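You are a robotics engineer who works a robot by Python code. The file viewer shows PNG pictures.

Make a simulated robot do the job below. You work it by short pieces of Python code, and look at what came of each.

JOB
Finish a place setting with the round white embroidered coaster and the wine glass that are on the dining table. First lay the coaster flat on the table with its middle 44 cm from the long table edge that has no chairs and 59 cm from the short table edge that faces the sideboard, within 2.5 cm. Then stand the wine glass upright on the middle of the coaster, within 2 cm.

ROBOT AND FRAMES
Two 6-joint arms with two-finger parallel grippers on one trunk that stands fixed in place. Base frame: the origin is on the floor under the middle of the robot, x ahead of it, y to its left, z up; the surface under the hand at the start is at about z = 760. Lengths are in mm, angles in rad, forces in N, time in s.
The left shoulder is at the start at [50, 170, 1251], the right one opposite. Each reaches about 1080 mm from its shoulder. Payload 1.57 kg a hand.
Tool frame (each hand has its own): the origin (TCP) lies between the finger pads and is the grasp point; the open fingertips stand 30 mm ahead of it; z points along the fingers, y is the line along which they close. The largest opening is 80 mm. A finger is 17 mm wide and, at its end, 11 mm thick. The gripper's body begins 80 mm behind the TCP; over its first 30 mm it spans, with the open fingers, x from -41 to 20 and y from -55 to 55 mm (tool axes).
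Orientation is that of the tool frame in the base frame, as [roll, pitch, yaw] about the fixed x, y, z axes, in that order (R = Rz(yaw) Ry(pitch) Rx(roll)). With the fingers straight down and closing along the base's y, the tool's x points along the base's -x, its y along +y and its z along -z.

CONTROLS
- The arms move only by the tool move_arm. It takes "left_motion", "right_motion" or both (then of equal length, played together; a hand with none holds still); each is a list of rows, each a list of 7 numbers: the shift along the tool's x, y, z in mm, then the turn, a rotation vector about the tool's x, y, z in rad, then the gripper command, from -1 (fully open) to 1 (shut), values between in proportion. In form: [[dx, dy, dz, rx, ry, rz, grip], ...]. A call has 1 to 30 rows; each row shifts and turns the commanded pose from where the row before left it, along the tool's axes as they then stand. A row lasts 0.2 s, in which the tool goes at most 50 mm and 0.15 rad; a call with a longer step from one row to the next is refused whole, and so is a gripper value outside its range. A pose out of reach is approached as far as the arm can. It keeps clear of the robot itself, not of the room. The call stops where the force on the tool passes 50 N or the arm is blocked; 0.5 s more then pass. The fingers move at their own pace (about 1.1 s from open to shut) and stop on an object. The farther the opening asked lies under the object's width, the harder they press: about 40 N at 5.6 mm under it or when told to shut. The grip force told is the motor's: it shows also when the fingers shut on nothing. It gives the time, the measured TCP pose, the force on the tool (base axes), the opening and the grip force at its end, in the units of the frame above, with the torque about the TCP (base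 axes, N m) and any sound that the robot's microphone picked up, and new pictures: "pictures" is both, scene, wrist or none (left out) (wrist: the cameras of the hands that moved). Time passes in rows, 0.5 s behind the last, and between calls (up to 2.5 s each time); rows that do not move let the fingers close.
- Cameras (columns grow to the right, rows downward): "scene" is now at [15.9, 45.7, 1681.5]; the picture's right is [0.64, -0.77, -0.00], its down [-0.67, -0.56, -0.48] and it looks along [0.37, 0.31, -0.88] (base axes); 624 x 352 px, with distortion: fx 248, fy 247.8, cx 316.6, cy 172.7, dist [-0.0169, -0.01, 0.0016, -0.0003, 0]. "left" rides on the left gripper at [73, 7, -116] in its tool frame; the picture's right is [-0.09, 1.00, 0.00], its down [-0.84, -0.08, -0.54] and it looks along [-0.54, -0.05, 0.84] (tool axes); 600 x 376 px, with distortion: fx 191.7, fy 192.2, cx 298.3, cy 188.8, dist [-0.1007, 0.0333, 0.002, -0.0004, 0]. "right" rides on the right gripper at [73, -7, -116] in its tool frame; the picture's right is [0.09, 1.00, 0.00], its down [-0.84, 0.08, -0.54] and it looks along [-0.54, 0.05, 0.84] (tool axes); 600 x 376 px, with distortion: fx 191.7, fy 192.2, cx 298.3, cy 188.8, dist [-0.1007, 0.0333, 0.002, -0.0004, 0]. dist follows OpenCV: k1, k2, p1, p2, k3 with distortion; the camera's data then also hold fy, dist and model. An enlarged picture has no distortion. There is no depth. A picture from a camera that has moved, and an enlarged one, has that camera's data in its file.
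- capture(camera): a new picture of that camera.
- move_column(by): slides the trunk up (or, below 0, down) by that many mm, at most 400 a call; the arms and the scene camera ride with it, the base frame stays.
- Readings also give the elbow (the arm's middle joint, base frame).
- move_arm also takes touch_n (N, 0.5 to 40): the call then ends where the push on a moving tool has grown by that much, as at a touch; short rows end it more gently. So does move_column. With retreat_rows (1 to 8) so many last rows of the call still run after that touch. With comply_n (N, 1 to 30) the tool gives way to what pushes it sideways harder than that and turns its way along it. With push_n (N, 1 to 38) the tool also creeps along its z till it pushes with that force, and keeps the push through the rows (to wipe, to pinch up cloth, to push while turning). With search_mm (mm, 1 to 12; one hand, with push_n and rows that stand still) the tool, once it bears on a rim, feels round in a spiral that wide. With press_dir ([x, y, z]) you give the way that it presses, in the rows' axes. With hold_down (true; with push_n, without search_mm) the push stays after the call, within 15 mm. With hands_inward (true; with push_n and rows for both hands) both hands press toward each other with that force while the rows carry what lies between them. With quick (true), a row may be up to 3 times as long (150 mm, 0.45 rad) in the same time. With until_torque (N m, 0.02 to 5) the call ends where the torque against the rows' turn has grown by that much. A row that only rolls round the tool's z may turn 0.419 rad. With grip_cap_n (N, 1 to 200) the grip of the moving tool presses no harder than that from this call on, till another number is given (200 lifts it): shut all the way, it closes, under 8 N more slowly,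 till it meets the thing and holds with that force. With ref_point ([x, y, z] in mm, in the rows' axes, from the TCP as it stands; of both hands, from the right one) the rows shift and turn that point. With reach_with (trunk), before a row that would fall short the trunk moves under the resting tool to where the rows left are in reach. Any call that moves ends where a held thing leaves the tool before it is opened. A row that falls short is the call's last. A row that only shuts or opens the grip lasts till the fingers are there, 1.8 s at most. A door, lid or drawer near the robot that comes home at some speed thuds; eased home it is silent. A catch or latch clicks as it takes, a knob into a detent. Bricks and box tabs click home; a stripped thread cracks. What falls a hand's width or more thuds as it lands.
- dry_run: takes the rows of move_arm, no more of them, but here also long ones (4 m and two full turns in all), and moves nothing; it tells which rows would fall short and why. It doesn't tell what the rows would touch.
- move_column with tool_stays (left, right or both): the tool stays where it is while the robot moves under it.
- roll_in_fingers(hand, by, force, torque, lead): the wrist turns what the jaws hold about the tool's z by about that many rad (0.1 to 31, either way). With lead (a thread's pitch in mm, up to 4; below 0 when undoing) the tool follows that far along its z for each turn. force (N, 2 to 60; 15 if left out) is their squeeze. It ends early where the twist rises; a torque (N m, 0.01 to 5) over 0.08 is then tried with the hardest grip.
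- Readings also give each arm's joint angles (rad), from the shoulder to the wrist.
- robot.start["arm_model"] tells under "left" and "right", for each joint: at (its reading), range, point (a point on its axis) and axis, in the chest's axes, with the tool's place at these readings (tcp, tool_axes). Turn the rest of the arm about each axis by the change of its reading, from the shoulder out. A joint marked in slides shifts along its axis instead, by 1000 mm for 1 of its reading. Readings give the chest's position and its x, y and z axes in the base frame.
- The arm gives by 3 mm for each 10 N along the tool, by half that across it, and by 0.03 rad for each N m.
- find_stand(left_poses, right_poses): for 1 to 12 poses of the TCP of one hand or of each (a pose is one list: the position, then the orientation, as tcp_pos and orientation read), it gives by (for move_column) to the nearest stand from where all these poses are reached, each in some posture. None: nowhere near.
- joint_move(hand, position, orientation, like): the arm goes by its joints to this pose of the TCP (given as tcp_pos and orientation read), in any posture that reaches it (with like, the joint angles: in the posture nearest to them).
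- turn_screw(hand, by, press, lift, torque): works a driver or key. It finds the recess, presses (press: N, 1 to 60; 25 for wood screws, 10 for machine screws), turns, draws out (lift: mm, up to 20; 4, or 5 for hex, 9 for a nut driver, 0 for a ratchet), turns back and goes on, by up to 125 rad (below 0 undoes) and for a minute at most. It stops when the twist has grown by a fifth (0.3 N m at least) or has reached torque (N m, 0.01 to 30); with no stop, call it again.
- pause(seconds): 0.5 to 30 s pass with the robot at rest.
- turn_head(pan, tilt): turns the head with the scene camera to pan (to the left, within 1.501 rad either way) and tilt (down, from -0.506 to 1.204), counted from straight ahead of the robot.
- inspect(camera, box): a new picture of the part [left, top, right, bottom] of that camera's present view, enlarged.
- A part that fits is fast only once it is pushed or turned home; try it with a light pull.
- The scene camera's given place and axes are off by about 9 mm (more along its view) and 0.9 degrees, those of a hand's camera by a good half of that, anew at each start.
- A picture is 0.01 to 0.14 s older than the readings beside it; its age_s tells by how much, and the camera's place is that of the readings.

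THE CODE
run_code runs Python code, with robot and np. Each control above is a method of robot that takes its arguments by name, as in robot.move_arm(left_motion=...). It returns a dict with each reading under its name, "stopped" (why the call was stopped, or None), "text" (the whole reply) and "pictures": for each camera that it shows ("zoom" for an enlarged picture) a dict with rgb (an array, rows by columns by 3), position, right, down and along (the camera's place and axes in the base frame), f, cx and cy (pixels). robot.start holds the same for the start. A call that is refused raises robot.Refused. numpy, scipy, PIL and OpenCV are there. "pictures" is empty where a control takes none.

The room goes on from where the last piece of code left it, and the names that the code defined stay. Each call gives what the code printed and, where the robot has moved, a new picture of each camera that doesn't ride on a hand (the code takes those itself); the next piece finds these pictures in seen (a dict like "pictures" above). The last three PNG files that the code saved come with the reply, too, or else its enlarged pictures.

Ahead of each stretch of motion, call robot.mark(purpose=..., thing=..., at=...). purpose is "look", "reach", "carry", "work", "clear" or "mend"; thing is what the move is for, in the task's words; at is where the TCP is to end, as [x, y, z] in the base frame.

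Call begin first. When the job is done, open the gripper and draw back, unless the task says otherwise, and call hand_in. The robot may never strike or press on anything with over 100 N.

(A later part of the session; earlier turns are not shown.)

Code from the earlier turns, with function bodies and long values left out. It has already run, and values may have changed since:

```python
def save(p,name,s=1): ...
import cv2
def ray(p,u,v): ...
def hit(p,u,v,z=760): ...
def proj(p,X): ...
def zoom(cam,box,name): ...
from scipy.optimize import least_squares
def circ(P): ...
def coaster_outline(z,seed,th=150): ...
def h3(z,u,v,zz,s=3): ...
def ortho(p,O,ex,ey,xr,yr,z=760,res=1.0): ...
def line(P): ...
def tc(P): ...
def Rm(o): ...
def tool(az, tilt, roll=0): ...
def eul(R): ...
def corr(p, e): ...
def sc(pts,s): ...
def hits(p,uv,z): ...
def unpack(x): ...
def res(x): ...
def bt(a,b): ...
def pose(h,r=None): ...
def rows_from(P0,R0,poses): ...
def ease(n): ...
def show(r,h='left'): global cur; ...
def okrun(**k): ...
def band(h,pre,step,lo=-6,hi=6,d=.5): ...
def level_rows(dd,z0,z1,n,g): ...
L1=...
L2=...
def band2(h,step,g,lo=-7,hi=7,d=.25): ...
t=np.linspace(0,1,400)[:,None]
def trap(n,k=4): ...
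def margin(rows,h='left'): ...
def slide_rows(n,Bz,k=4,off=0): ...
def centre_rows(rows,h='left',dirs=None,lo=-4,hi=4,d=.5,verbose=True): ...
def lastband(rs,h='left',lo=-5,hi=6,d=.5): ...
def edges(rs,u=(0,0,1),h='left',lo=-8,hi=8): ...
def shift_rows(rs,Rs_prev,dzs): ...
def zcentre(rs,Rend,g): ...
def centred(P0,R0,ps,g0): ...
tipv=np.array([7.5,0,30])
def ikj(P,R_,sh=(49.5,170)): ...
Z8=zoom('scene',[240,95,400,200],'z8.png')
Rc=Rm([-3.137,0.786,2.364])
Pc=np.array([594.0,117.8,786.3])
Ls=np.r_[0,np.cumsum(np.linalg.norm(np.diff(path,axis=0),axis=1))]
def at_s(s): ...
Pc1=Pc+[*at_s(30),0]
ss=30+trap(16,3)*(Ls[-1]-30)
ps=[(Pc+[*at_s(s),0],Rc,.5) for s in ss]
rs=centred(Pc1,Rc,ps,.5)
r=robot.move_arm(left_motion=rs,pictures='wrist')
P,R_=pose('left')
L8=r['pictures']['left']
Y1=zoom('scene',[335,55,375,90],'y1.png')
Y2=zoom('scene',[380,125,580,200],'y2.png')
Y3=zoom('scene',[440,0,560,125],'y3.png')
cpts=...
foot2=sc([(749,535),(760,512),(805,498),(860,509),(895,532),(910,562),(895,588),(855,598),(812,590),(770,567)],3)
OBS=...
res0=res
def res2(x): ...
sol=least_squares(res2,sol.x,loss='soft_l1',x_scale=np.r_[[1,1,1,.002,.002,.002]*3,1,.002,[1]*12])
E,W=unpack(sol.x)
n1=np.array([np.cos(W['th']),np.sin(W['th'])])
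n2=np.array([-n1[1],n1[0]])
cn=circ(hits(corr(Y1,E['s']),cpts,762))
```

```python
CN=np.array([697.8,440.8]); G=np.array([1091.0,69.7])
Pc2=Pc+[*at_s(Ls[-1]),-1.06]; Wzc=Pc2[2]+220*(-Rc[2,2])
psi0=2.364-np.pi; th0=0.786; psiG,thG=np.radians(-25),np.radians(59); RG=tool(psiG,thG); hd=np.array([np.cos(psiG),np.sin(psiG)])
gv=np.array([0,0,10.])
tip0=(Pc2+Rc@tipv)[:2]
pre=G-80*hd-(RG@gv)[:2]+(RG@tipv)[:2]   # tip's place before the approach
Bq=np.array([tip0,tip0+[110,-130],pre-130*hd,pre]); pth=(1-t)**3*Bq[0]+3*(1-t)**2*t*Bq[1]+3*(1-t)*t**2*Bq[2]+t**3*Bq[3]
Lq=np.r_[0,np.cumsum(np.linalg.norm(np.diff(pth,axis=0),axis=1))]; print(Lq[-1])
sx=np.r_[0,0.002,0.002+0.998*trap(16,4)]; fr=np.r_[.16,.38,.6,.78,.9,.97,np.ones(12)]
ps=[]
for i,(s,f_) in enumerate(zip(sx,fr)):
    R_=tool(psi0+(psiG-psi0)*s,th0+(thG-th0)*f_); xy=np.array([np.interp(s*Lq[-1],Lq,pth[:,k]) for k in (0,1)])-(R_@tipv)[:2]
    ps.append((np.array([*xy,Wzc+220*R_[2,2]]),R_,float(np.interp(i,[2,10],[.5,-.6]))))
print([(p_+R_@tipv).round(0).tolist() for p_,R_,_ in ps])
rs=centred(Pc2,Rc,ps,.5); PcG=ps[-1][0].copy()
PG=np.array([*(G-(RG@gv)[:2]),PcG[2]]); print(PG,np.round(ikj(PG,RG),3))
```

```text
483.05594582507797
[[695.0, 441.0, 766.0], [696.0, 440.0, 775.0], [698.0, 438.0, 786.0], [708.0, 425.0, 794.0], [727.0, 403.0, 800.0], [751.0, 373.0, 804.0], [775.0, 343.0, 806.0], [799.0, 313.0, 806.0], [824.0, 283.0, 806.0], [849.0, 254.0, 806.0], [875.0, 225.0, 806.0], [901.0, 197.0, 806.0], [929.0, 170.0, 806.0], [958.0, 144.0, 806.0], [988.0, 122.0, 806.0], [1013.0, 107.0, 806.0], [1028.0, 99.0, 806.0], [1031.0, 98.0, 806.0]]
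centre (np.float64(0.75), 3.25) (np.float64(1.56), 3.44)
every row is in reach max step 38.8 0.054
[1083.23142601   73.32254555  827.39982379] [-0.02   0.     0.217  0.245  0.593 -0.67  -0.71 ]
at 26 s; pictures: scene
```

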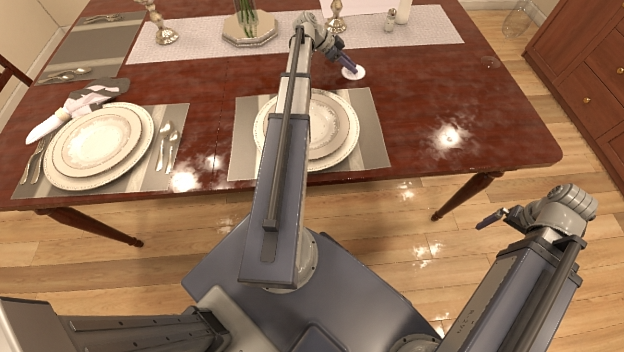

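```python
robot.mark(purpose='reach',thing='wine glass',at=[float(x) for x in PG])
r=robot.move_arm(left_motion=rs,pictures='wrist'); cur=r; print(r['text']); P,R_=pose('left'); print('grasp pt',P+R_@gv)
L9=r['pictures']['left']; save(L9,'l9.png',2)
Y4=zoom('left',[220,90,380,280],'y4.png'); save(Y4,'y4.png',2)
```

```text
t: 30.3
left_tcp_pos: [1012.8, 104.3, 826.1]
left_orientation: [-3.136, 1.024, 2.708]
left_ft_force: [0.3, 0.0, 0.4]
left_ft_torque: [0.01, -0.05, -0.01]
left_opening: 63.8
left_finger_force: 0.0
left_joint angles: [0.019, 0.0, 0.187, 0.208, 0.632, -0.698, -0.759]
left_elbow: [741.2, 184.2, 941.0]
right_tcp_pos: [468.5, -217.5, 721.5]
right_orientation: [-3.141, 0.0, 3.14]
right_ft_force: [0.2, -0.3, 0.2]
right_ft_torque: [0.0, 0.03, 0.01]
right_opening: 79.9
right_finger_force: 0.0
right_joint angles: [0.112, 0.0, 0.002, 0.017, 0.0, -1.573, -0.112]
right_elbow: [370.0, -205.2, 943.0]
left joints allow a turn about the tool's z of: [2.269, -3.665]
trunk travel left (down, up): [-447.0, 523.0]
chest position: [-0.3, 0.3, 941.8]
chest axes: [[1.0, -0.0001, -0.0006], [0.0001, 1.0, 0.0001], [0.0006, -0.0001, 1.0]]
head pan, tilt: [0.698, 1.073]
grasp pt [1020.52787608  100.66054549  820.9005479 ]
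y4.png (377, 600, 3) {'position': array([892.1, 169.2, 824.5]), 'right': array([0.467 , 0.8811, 0.0743]), 'down': array([-0.0568, -0.054 ,  0.9969]), 'along': array([ 0.8824, -0.4697,  0.0248]), 'f': 365.4, 'cx': 296.4, 'cy': 196.8, 'age_s': 0.018}
at 31 s; pictures: scene, l9.png, y4.png
```

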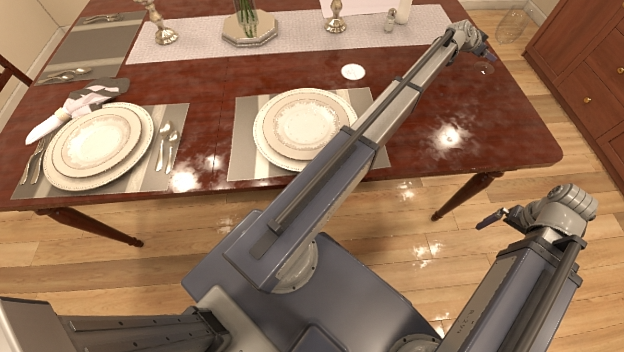

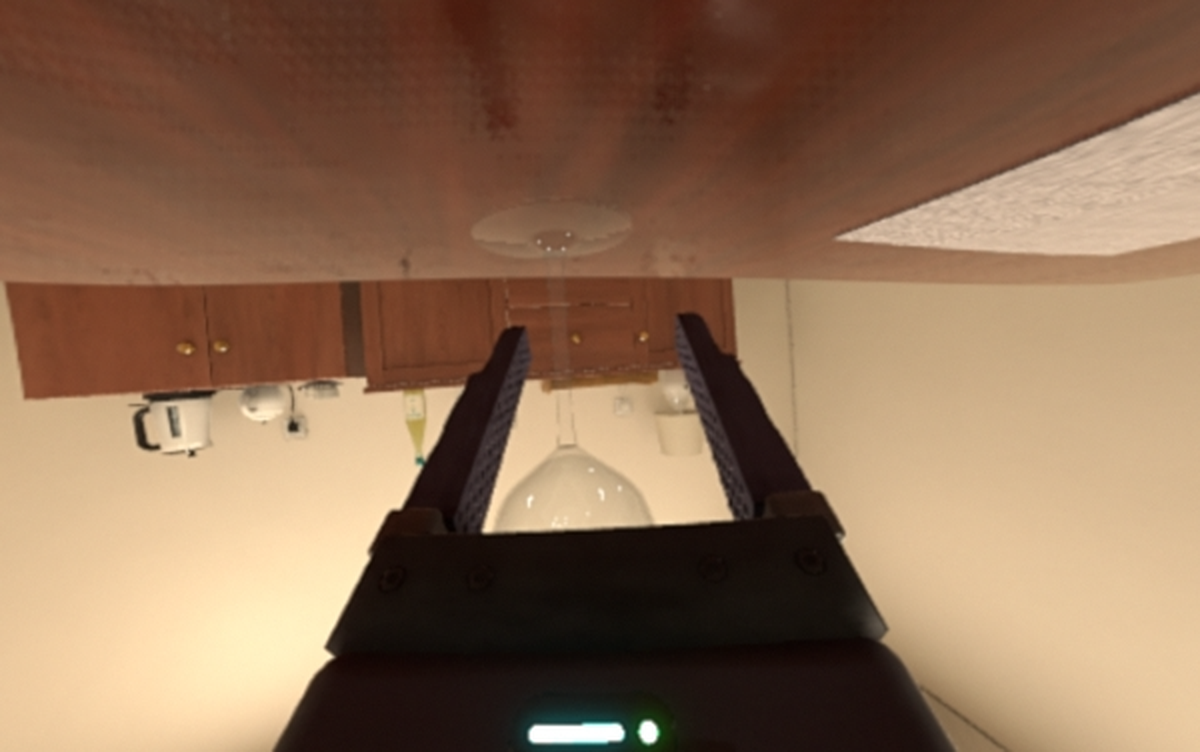

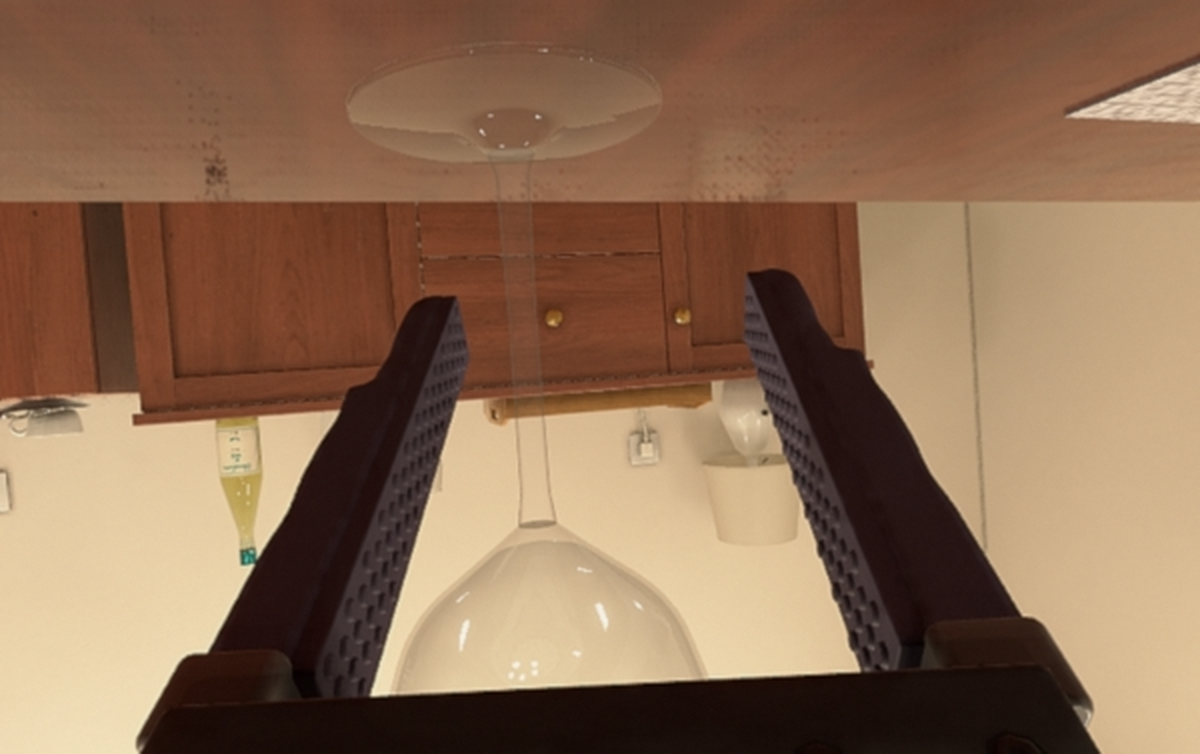

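```python
q=corr(Y4,E['l'])
foot3=sc([(346,103),(365,78),(420,55),(500,42),(580,47),(640,68),(662,97),(645,128),(590,152),(450,160),(390,146),(358,127)],2)
print('foot hand',circ(hits(q,foot3,762))); print('runner',hits(q,sc([(1066,117)],2),761),W['run'])
Y5=zoom('scene',[455,0,545,90],'y5.png'); save(Y5,'y5.png',3)
Y6=zoom('scene',[335,55,375,90],'y6.png')
c=coaster_outline(Y6,(300,170),130); print('coaster',circ(hits(corr(Y6,E['s']),c[::10],762)))
```

```text
foot hand (array([1039. ,   71.4,   38.9]), np.float64(0.57))
runner [[1146.24754375  196.98461844  761.        ]] [1139.72272467  197.65518918]
y5.png (350, 624, 3) {'position': array([  15.3,   45.5, 1373.2]), 'right': array([ 6.423e-01, -7.664e-01, -4.000e-04]), 'down': array([-0.6737, -0.5643, -0.4771]), 'along': array([ 0.3655,  0.3067, -0.8788]), 'f': 879.5, 'cx': -362.7, 'cy': 647.5, 'age_s': 0.03}
y6.png (350, 624, 3) {'position': array([  15.3,   45.5, 1373.2]), 'right': array([ 6.423e-01, -7.664e-01, -4.000e-04]), 'down': array([-0.6737, -0.5643, -0.4771]), 'along': array([ 0.3655,  0.3067, -0.8788]), 'f': 2431.2, 'cx': -67.4, 'cy': 1164.8, 'age_s': 0.03}
coaster (array([696.7, 441.7,  43.9]), np.float64(0.31))
at 31 s; pictures: y5.png, y6.png
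```

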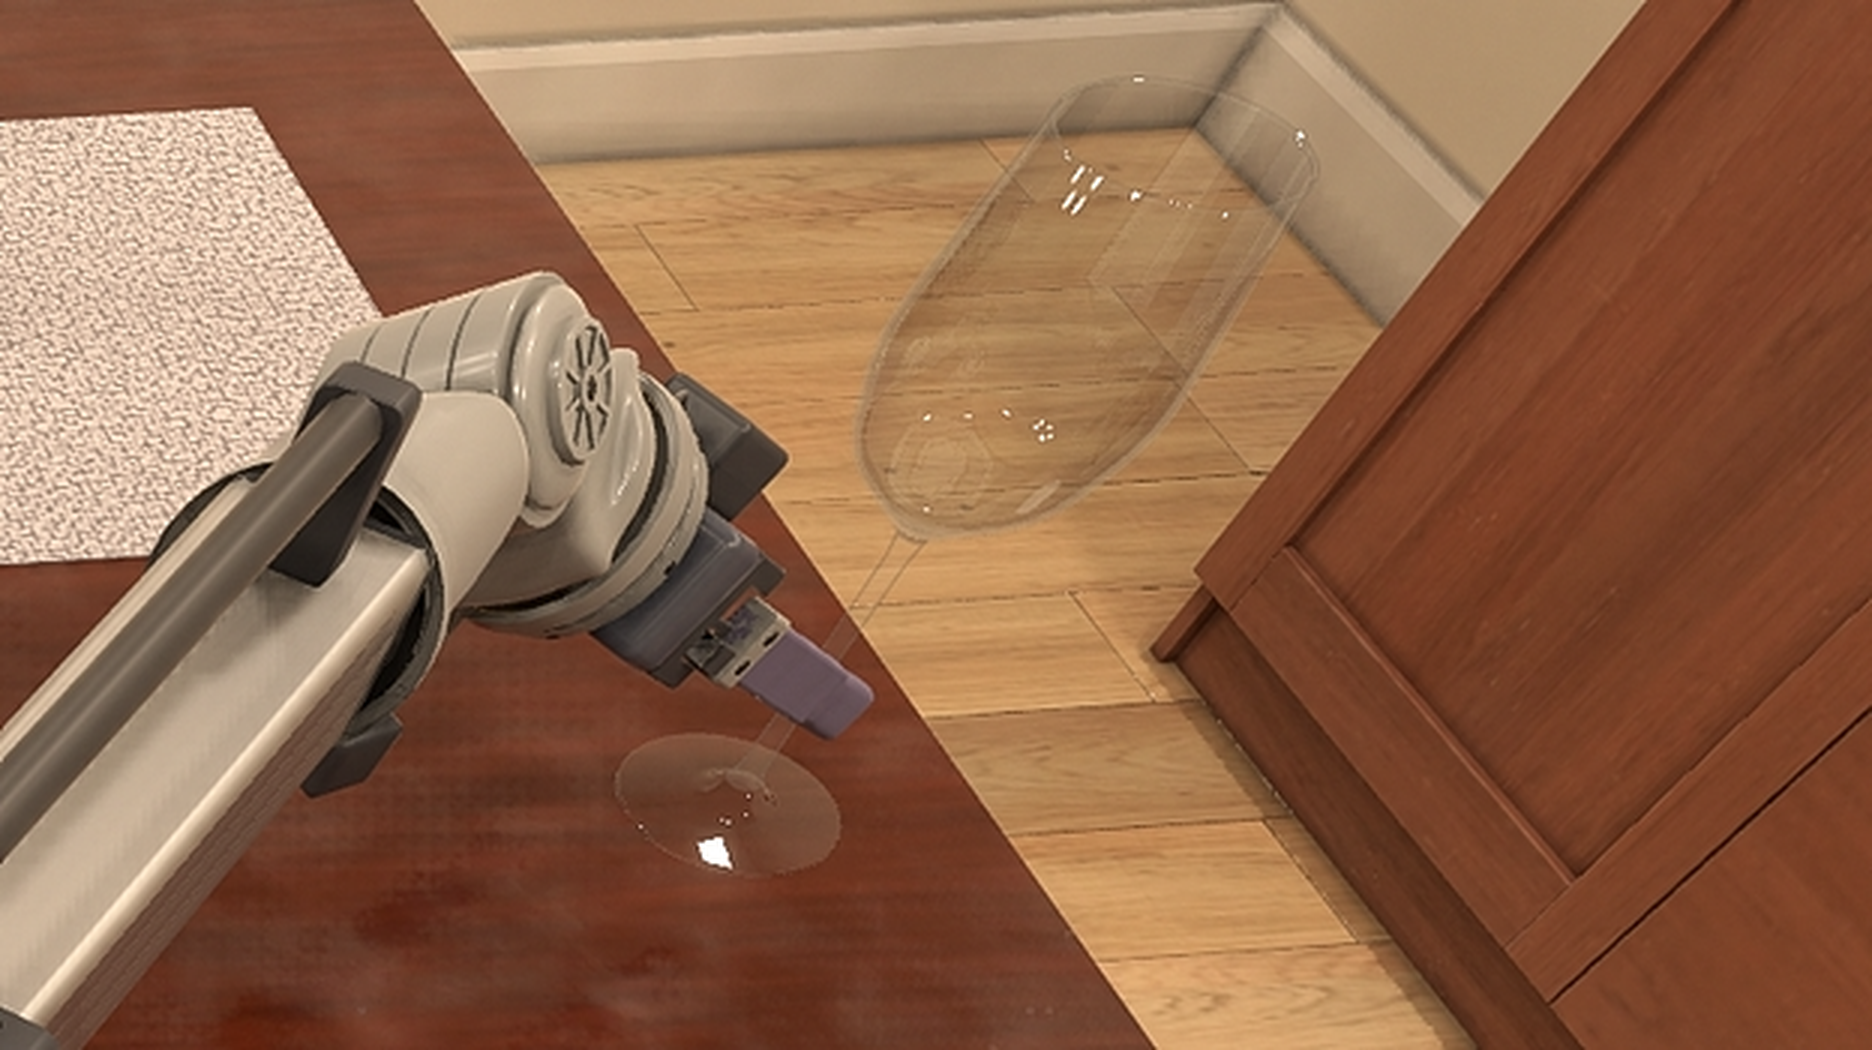

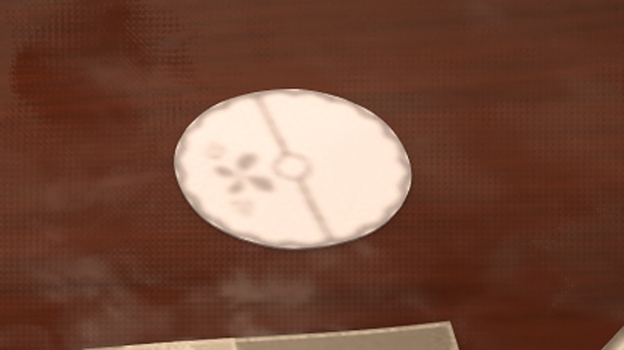

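```python
foot4=sc([(614,785),(628,752),(690,733),(760,746),(815,778),(840,822),(822,858),(765,875),(690,860),(640,828)],3)
print('foot scene',circ(hits(corr(Y5,E['s']),foot4,762)))
for z in (762,763,764,765,766): print(z,circ(hits(q,foot3,z)))
# stem axis: rays of the hand camera
o=q['position']
for u,v in [(514,200),(524,350),(534,490)]:
    rr_=ray(q,*sc([(u,v)],2)[0]); print([ (o+rr_*(x-o[0])/rr_[0]).round(1).tolist() for x in (1032,1036)])
qs=corr(Y5,E['s'])
for u,v in [(908,542),(865,605),(770,738)]:
    print(hits(qs,sc([(u,v)],3),800).round(1),hits(qs,sc([(u,v)],3),850).round(1))
Y7=robot.inspect(camera='left',box=[220,90,380,280])['pictures']['zoom']
print('diff',np.abs(cv2.GaussianBlur(Y7['rgb'],(0,0),1.5).astype(int)-cv2.GaussianBlur(Y4['rgb'],(0,0),1.5)).max())
P,R_=pose('left')
for g_ in ([1036,72.5],):
    for h_ in (20,61,100): print(h_,(R_.T@(np.array([*g_,760+h_])-P)).round(1))
save(Y7,'y7.png',2)
```

```text
foot scene (array([1038.1,   76.3,   37.3]), np.float64(0.22))
762 (array([1039. ,   71.4,   38.9]), np.float64(0.57))
763 (array([1036.7,   72.9,   38.3]), np.float64(0.56))
764 (array([1034.3,   74.5,   37.7]), np.float64(0.55))
765 (array([1032. ,   76. ,   37.1]), np.float64(0.55))
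766 (array([1029.6,   77.6,   36.5]), np.float64(0.54))
[[1032.0, 75.5, 785.0], [1036.0, 72.9, 783.8]]
[[1032.0, 75.4, 820.8], [1036.0, 72.7, 820.6]]
[[1032.0, 75.4, 854.5], [1036.0, 72.8, 855.3]]
[[1151.4   79.1  800. ]] [[1053.9   76.1  850. ]]
[[1106.6   77.6  800. ]] [[1012.9   74.8  850. ]]
[[1016.3   75.8  800. ]] [[930.4  73.1 850. ]]
diff 13
20 [ 21.5 -18.8  53.5]
61 [-13.5 -18.9  32.2]
100 [-46.9 -19.   11.9]
at 31 s; pictures: y7.png
```

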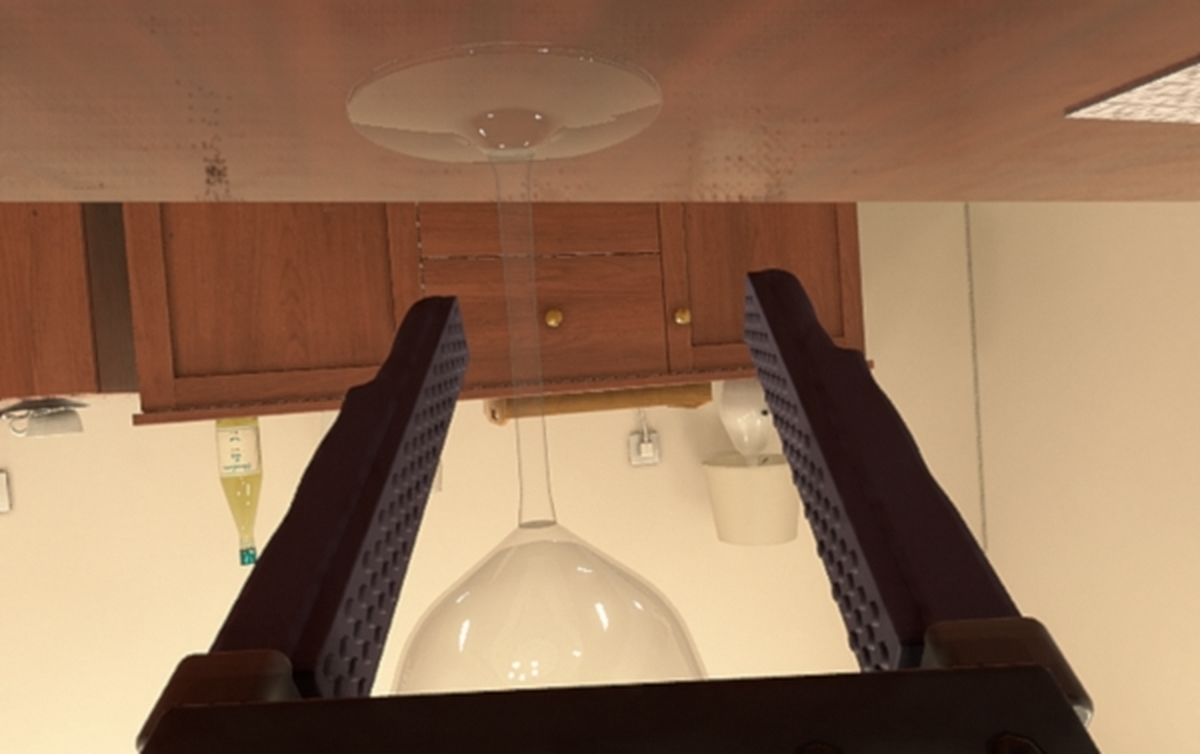

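```python
P,R_=pose('left'); lat=np.array([-hd[1],hd[0]])
dxy=23*hd-19.3*lat
Rcg=RG; Pa=P.copy()
ps=[(Pa+[*(23*hd*a-19.3*lat*b_),0],Rcg,g_) for a,b_,g_ in ((.1,.25,-.6),(.4,.65,-.3),(.8,.93,.2),(1,1,.5))]
rs=centred(Pa,Rcg,ps,-.6)
robot.mark(purpose='reach',thing='wine glass',at=[float(x) for x in ps[-1][0]])
r=robot.move_arm(left_motion=rs,pictures='wrist'); cur=r; print(r['text']); P,R_=pose('left'); print('grasp pt',P+R_@gv)
Y8=zoom('left',[220,85,380,280],'y8.png'); save(Y8,'y8.png',2)
Y9=zoom('scene',[455,0,545,90],'y9.png'); save(Y9,'y9.png',2)
```

```text
centre (np.float64(0.31), 3.44) (np.float64(-1.38), 3.5)
every row is in reach max step 10.7 0.0
t: 32.0
left_tcp_pos: [1025.0, 80.2, 827.4]
left_orientation: [3.136, 1.024, 2.697]
left_ft_force: [-0.2, 0.7, 0.5]
left_ft_torque: [0.0, -0.01, 0.01]
left_opening: 19.4
left_finger_force: 0.1
left_joint angles: [-0.014, 0.0, 0.192, 0.213, 0.595, -0.675, -0.717]
left_elbow: [754.8, 158.3, 942.9]
right_tcp_pos: [468.6, -217.4, 721.4]
right_orientation: [-3.141, 0.0, 3.14]
right_ft_force: [-0.3, 0.2, 0.1]
right_ft_torque: [0.01, 0.03, 0.0]
right_opening: 79.9
right_finger_force: 0.1
right_joint angles: [0.112, 0.0, 0.002, 0.017, 0.0, -1.573, -0.112]
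right_elbow: [367.1, -208.2, 945.4]
left joints allow a turn about the tool's z of: [2.269, -3.665]
trunk travel left (down, up): [-447.0, 523.0]
chest position: [-0.3, 0.3, 941.8]
chest axes: [[1.0, 0.0001, -0.0006], [-0.0001, 1.0, 0.0001], [0.0006, -0.0001, 1.0]]
head pan, tilt: [0.698, 1.073]
grasp pt [1032.73548201   76.57673961  822.2005479 ]
y8.png (377, 600, 3) {'position': array([905.6, 143.6, 825.4]), 'right': array([0.466 , 0.8809, 0.0826]), 'down': array([-0.0609, -0.0612,  0.9962]), 'along': array([ 0.8826, -0.4693,  0.0252]), 'f': 355.6, 'cx': 296.3, 'cy': 201.6, 'age_s': 0.032}
y9.png (350, 624, 3) {'position': array([  15.4,   45.5, 1373.2]), 'right': array([ 6.424e-01, -7.664e-01, -5.000e-04]), 'down': array([-0.6737, -0.5644, -0.4771]), 'along': array([ 0.3654,  0.3068, -0.8788]), 'f': 879.5, 'cx': -362.7, 'cy': 647.5, 'age_s': 0.044}
at 32 s; pictures: scene, y8.png, y9.png
```

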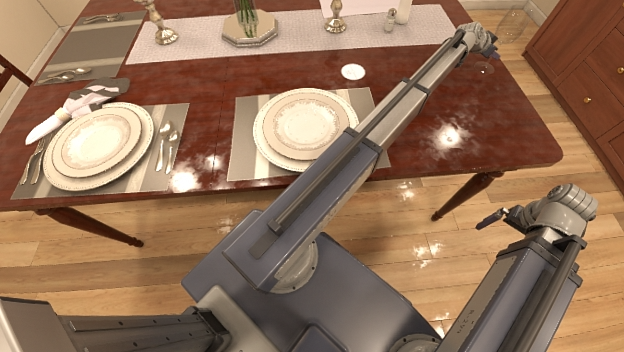

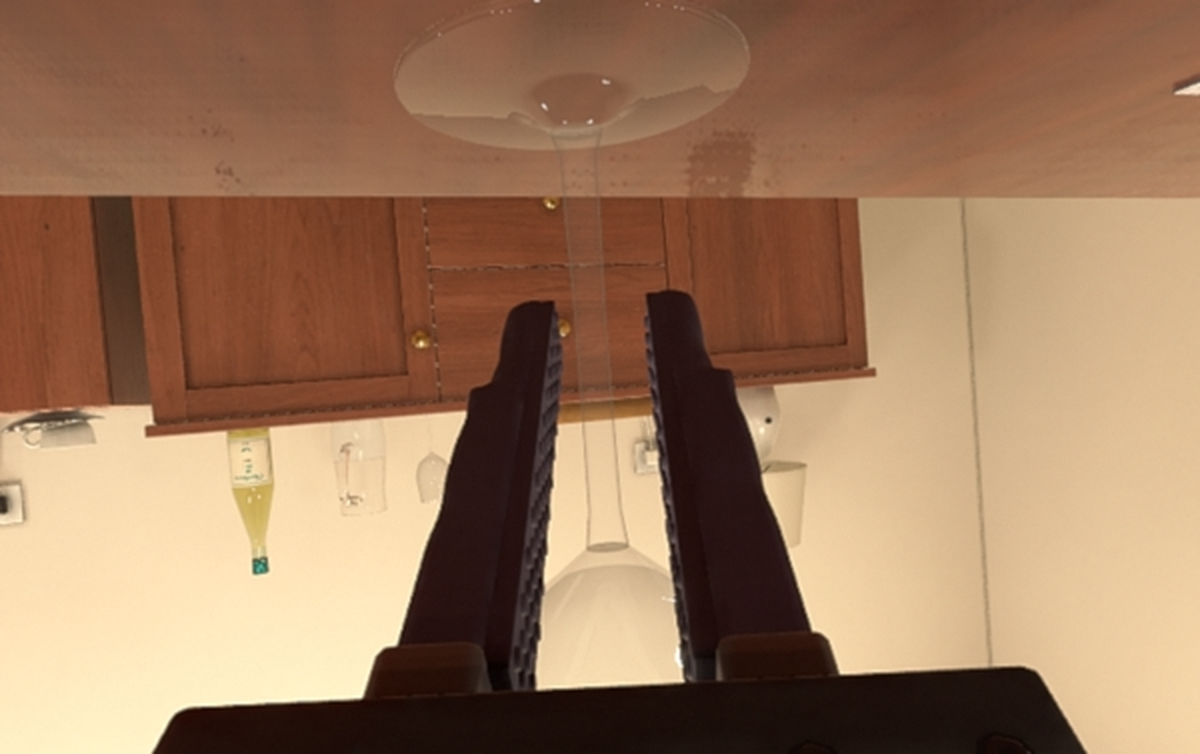

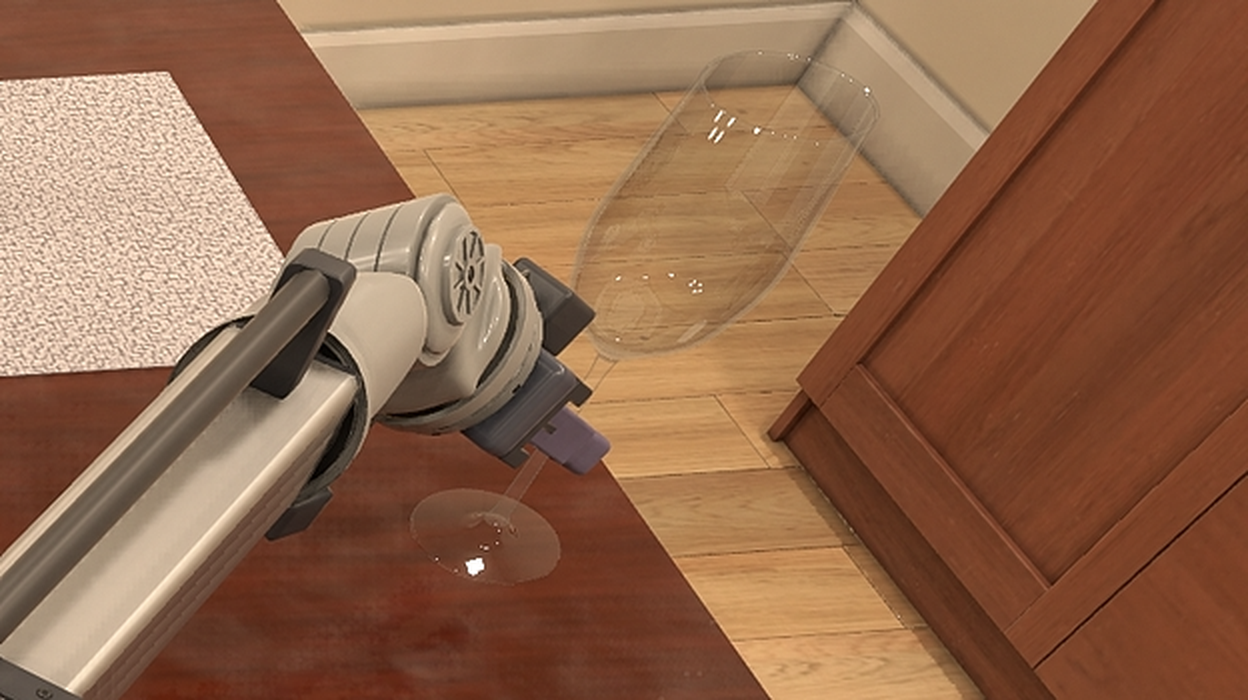

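```python
r=robot.move_arm(left_motion=[[0,-1.6,0,0,0,0,.5],[0,0,0,0,0,0,1],[0,0,0,0,0,0,1]],grip_cap_n=18,pictures='wrist'); cur=r; print(r['text'])
Y10=zoom('left',[220,75,380,280],'y10.png'); save(Y10,'y10.png',2)
```

```text
t: 33.5
left_tcp_pos: [1026.1, 76.5, 825.9]
left_orientation: [-3.141, 1.024, 2.705]
left_ft_force: [1.1, 1.1, 0.4]
left_mean force: [0.19, -0.47, -0.16]
left_ft_torque: [0.05, 0.0, 0.03]
left_opening: 6.8
left_finger_force: 31.8
left_joint angles: [-0.016, 0.0, 0.192, 0.213, 0.593, -0.677, -0.712]
left_elbow: [751.0, 159.8, 943.2]
right_tcp_pos: [468.6, -217.4, 721.4]
right_orientation: [-3.141, 0.0, 3.14]
right_ft_force: [0.4, 0.5, -0.5]
right_mean force: [0.57, 0.22, -0.05]
right_ft_torque: [0.0, -0.02, 0.03]
right_opening: 79.9
right_finger_force: 0.1
right_joint angles: [0.112, 0.0, 0.002, 0.017, 0.0, -1.573, -0.112]
right_elbow: [367.9, -205.8, 942.4]
left joints allow a turn about the tool's z of: [2.269, -3.665]
trunk travel left (down, up): [-447.0, 523.0]
chest position: [-0.2, 0.3, 941.8]
chest axes: [[1.0, 0.0, -0.0007], [0.0, 1.0, 0.0001], [0.0007, -0.0001, 1.0]]
head pan, tilt: [0.698, 1.073]
y10.png (377, 600, 3) {'position': array([905.3, 142.3, 824.6]), 'right': array([0.4655, 0.8817, 0.0771]), 'down': array([-0.0579, -0.0566,  0.9967]), 'along': array([ 0.8832, -0.4684,  0.0247]), 'f': 337.1, 'cx': 296.5, 'cy': 210.8, 'age_s': 0.028}
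at 34 s; pictures: scene, y10.png
```

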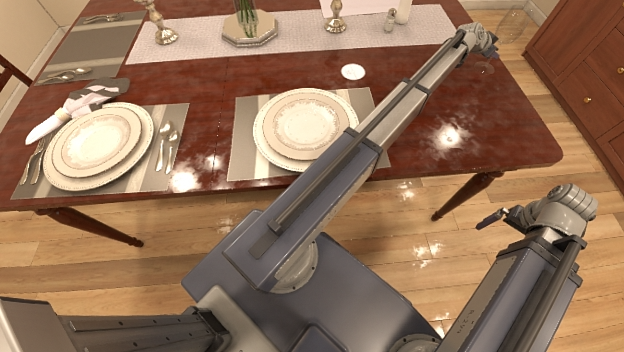

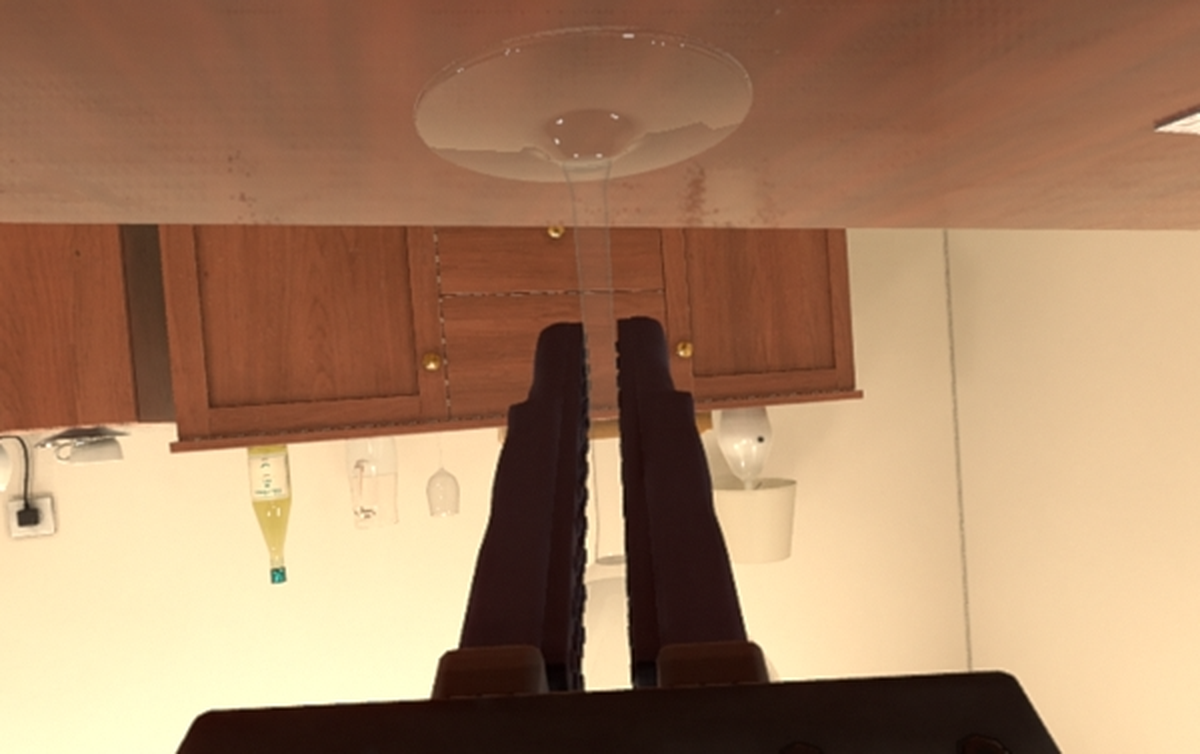

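```python
foot5=sc([(415,115),(432,82),(500,47),(600,28),(690,40),(738,62),(752,95),(735,130),(670,165),(510,178),(455,165),(425,142)],2)
q=corr(Y10,E['l'])
for z in (762,764,765): print(z,circ(hits(q,foot5,z)))
P,R_=pose('left'); print('grasp pt',P+R_@gv); Pgrip=P.copy(); travel_grip=cur['trunk travel left (down, up)'][0]
CN=np.array([697.3,441.3])
robot.mark(purpose='carry',thing='wine glass',at=[*map(float,CN-(RG@gv)[:2]),828])
r=robot.move_column(by=40); cur=r; print(r['text'])
Y11=zoom('left',[220,75,380,280],'y11.png'); save(Y11,'y11.png',2)
Y12=zoom('scene',[455,0,545,90],'y12.png'); save(Y12,'y12.png',2)
```

```text
762 (array([1041. ,   72.2,   39.3]), np.float64(0.55))
764 (array([1036.6,   74.4,   38.1]), np.float64(0.53))
765 (array([1034.5,   75.5,   37.5]), np.float64(0.52))
grasp pt [1033.83818524   72.88263204  820.7004675 ]
t: 34.7
left_tcp_pos: [1025.7, 77.0, 865.5]
left_orientation: [-3.139, 1.024, 2.705]
left_ft_force: [0.3, -0.3, -2.3]
left_ft_torque: [0.05, 0.0, -0.01]
left_opening: 6.8
left_finger_force: 30.9
left_joint angles: [-0.016, 0.0, 0.192, 0.213, 0.595, -0.677, -0.714]
left_elbow: [753.2, 162.7, 981.4]
right_tcp_pos: [466.8, -218.0, 761.1]
right_orientation: [-3.141, 0.0, 3.14]
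right_ft_force: [-0.1, -0.7, 0.5]
right_ft_torque: [-0.01, -0.01, -0.01]
right_opening: 79.9
right_finger_force: 0.1
right_joint angles: [0.112, 0.0, 0.003, 0.017, 0.0, -1.573, -0.112]
right_elbow: [369.6, -204.8, 983.0]
trunk travel left (down, up): [-487.0, 483.0]
chest position: [1.2, -0.9, 980.9]
chest axes: [[1.0, 0.0, -0.0008], [0.0, 1.0, 0.0001], [0.0008, -0.0001, 1.0]]
head pan, tilt: [0.698, 1.073]
y11.png (377, 600, 3) {'position': array([905.3, 141.5, 864.5]), 'right': array([0.4656, 0.8816, 0.0775]), 'down': array([-0.0579, -0.057 ,  0.9967]), 'along': array([ 0.8831, -0.4685,  0.0246]), 'f': 337.1, 'cx': 296.5, 'cy': 210.8, 'age_s': 0.038}
y12.png (350, 624, 3) {'position': array([  15.6,   45.5, 1412.8]), 'right': array([ 6.423e-01, -7.664e-01, -6.000e-04]), 'down': array([-0.6738, -0.5643, -0.477 ]), 'along': array([ 0.3652,  0.3068, -0.8789]), 'f': 879.5, 'cx': -362.7, 'cy': 647.5, 'age_s': 0.05}
at 35 s; pictures: scene, y11.png, y12.png
```

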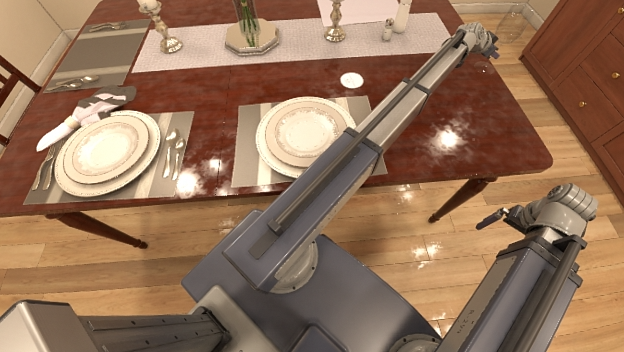

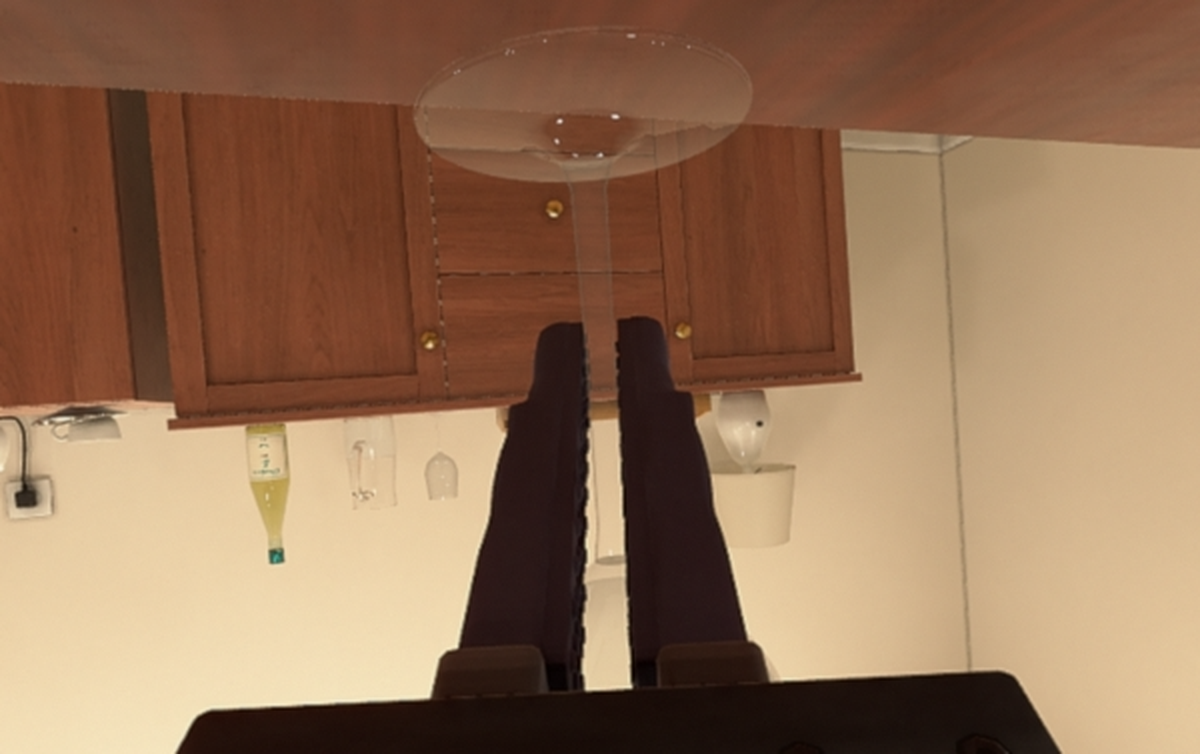

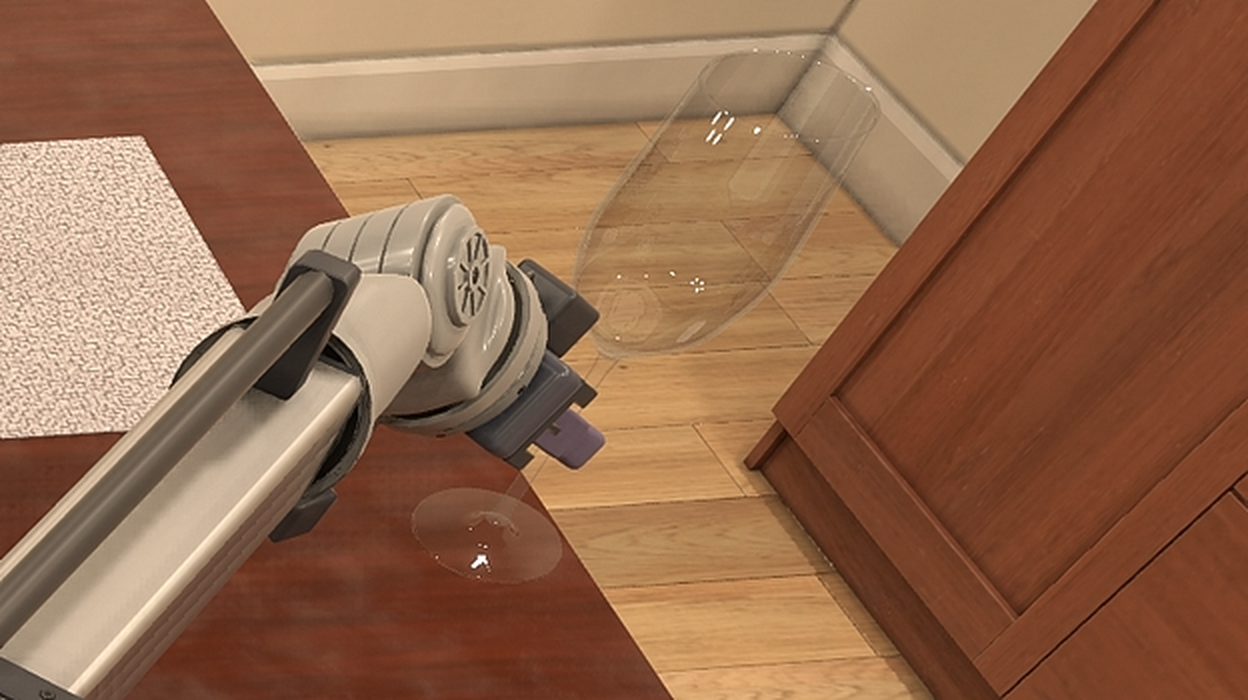

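```python
pl=sc([(212,330),(235,235),(300,145),(400,83),(545,55),(680,76),(780,130),(240,440),(310,515),(390,565)],2)
pl2=sc([(272,300),(300,205),(380,125),(540,85),(650,105),(720,155),(300,410),(370,475),(440,500)],2)
rr_=ray(corr(L8,E['l']),*sc([(87,352)],2)[0]); o=corr(L8,E['l'])['position']
for z in (770,775,780,785,790):
    c_=circ(hits(corr(Z8,E['s']),pl,z))[0]; print(z,c_,tc(c_),'ray miss',(np.linalg.norm((o+rr_*(z-o[2])/rr_[2])[:2]-c_[:2])-c_[2]).round(0))
P,R_=pose('left'); gp=(P+R_@gv)[:2]+np.array([0.8,1.0])
D=CN-gp; print(D)
ps=[(P+[*(D*s),0],RG,1) for s in trap(18,5)]
rs=centred(P,RG,ps,1)
r=robot.move_arm(left_motion=rs,pictures='wrist'); cur=r; print(r['text']); P,R_=pose('left'); print('grasp pt',P+R_@gv)
L12=r['pictures']['left']; save(L12,'l12.png',2)
Y13=zoom('left',[200,0,400,200],'y13.png'); save(Y13,'y13.png',2)
Y14=zoom('scene',[315,5,395,100],'y14.png'); save(Y14,'y14.png',3)
```

```text
770 [388.5 397.8 168.6] [193.9 778.5] ray miss -1.0
775 [385.8 395.2 167.4] [190.2 778.6] ray miss -3.0
780 [383.1 392.6 166.1] [186.4 778.7] ray miss -2.0
785 [380.4 390.  164.9] [182.7 778.8] ray miss 5.0
790 [377.7 387.4 163.6] [178.9 778.8] ray miss 15.0
[-336.92970351  366.93548038]
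centre (np.float64(0.31), 3.44) None
left hand would fall short: row 14 (row 14: the arm can't take that pose from this posture; short by 12.0 mm and 0.0 rad; another posture of the arm reaches the last pose; with reach_with the robot looks for a place from which the rows are in reach)
t: 38.7
left_tcp_pos: [688.0, 443.8, 866.6]
left_orientation: [-3.137, 1.028, 2.706]
left_ft_force: [-0.4, 0.8, -1.3]
left_ft_torque: [-0.01, 0.02, -0.02]
left_opening: 6.8
left_finger_force: 31.4
left_joint angles: [0.648, 0.0, 0.084, 0.101, 0.972, -1.161, -1.304]
left_elbow: [437.5, 461.7, 984.2]
right_tcp_pos: [466.4, -217.5, 761.5]
right_orientation: [-3.141, 0.0, 3.14]
right_ft_force: [-0.2, 0.3, -0.1]
right_ft_torque: [-0.01, -0.02, -0.03]
right_opening: 79.9
right_finger_force: 0.1
right_joint angles: [0.112, 0.0, 0.003, 0.017, 0.0, -1.573, -0.112]
right_elbow: [369.6, -204.8, 983.0]
left joints allow a turn about the tool's z of: [1.571, -4.189]
trunk travel left (down, up): [-487.0, 483.0]
chest position: [-0.9, 0.2, 981.8]
chest axes: [[1.0, 0.0, -0.0003], [0.0, 1.0, -0.0005], [0.0003, 0.0005, 1.0]]
head pan, tilt: [0.698, 1.073]
grasp pt [695.74363439 440.14539798 861.43473035]
y13.png (377, 600, 3) {'position': array([565.7, 508.3, 865.1]), 'right': array([0.4664, 0.8811, 0.0775]), 'down': array([-0.0608, -0.0555,  0.9967]), 'along': array([ 0.8825, -0.4696,  0.0277]), 'f': 332.9, 'cx': 296.5, 'cy': 356.7, 'age_s': 0.043}
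y14.png (350, 624, 3) {'position': array([  14.9,   46.3, 1412.8]), 'right': array([ 6.423e-01, -7.664e-01,  2.000e-04]), 'down': array([-0.6735, -0.5646, -0.477 ]), 'along': array([ 0.3657,  0.3063, -0.8789]), 'f': 888.6, 'cx': 172.0, 'cy': 611.8, 'age_s': 0.022}
at 39 s; pictures: scene, l12.png, y13.png, y14.png
```

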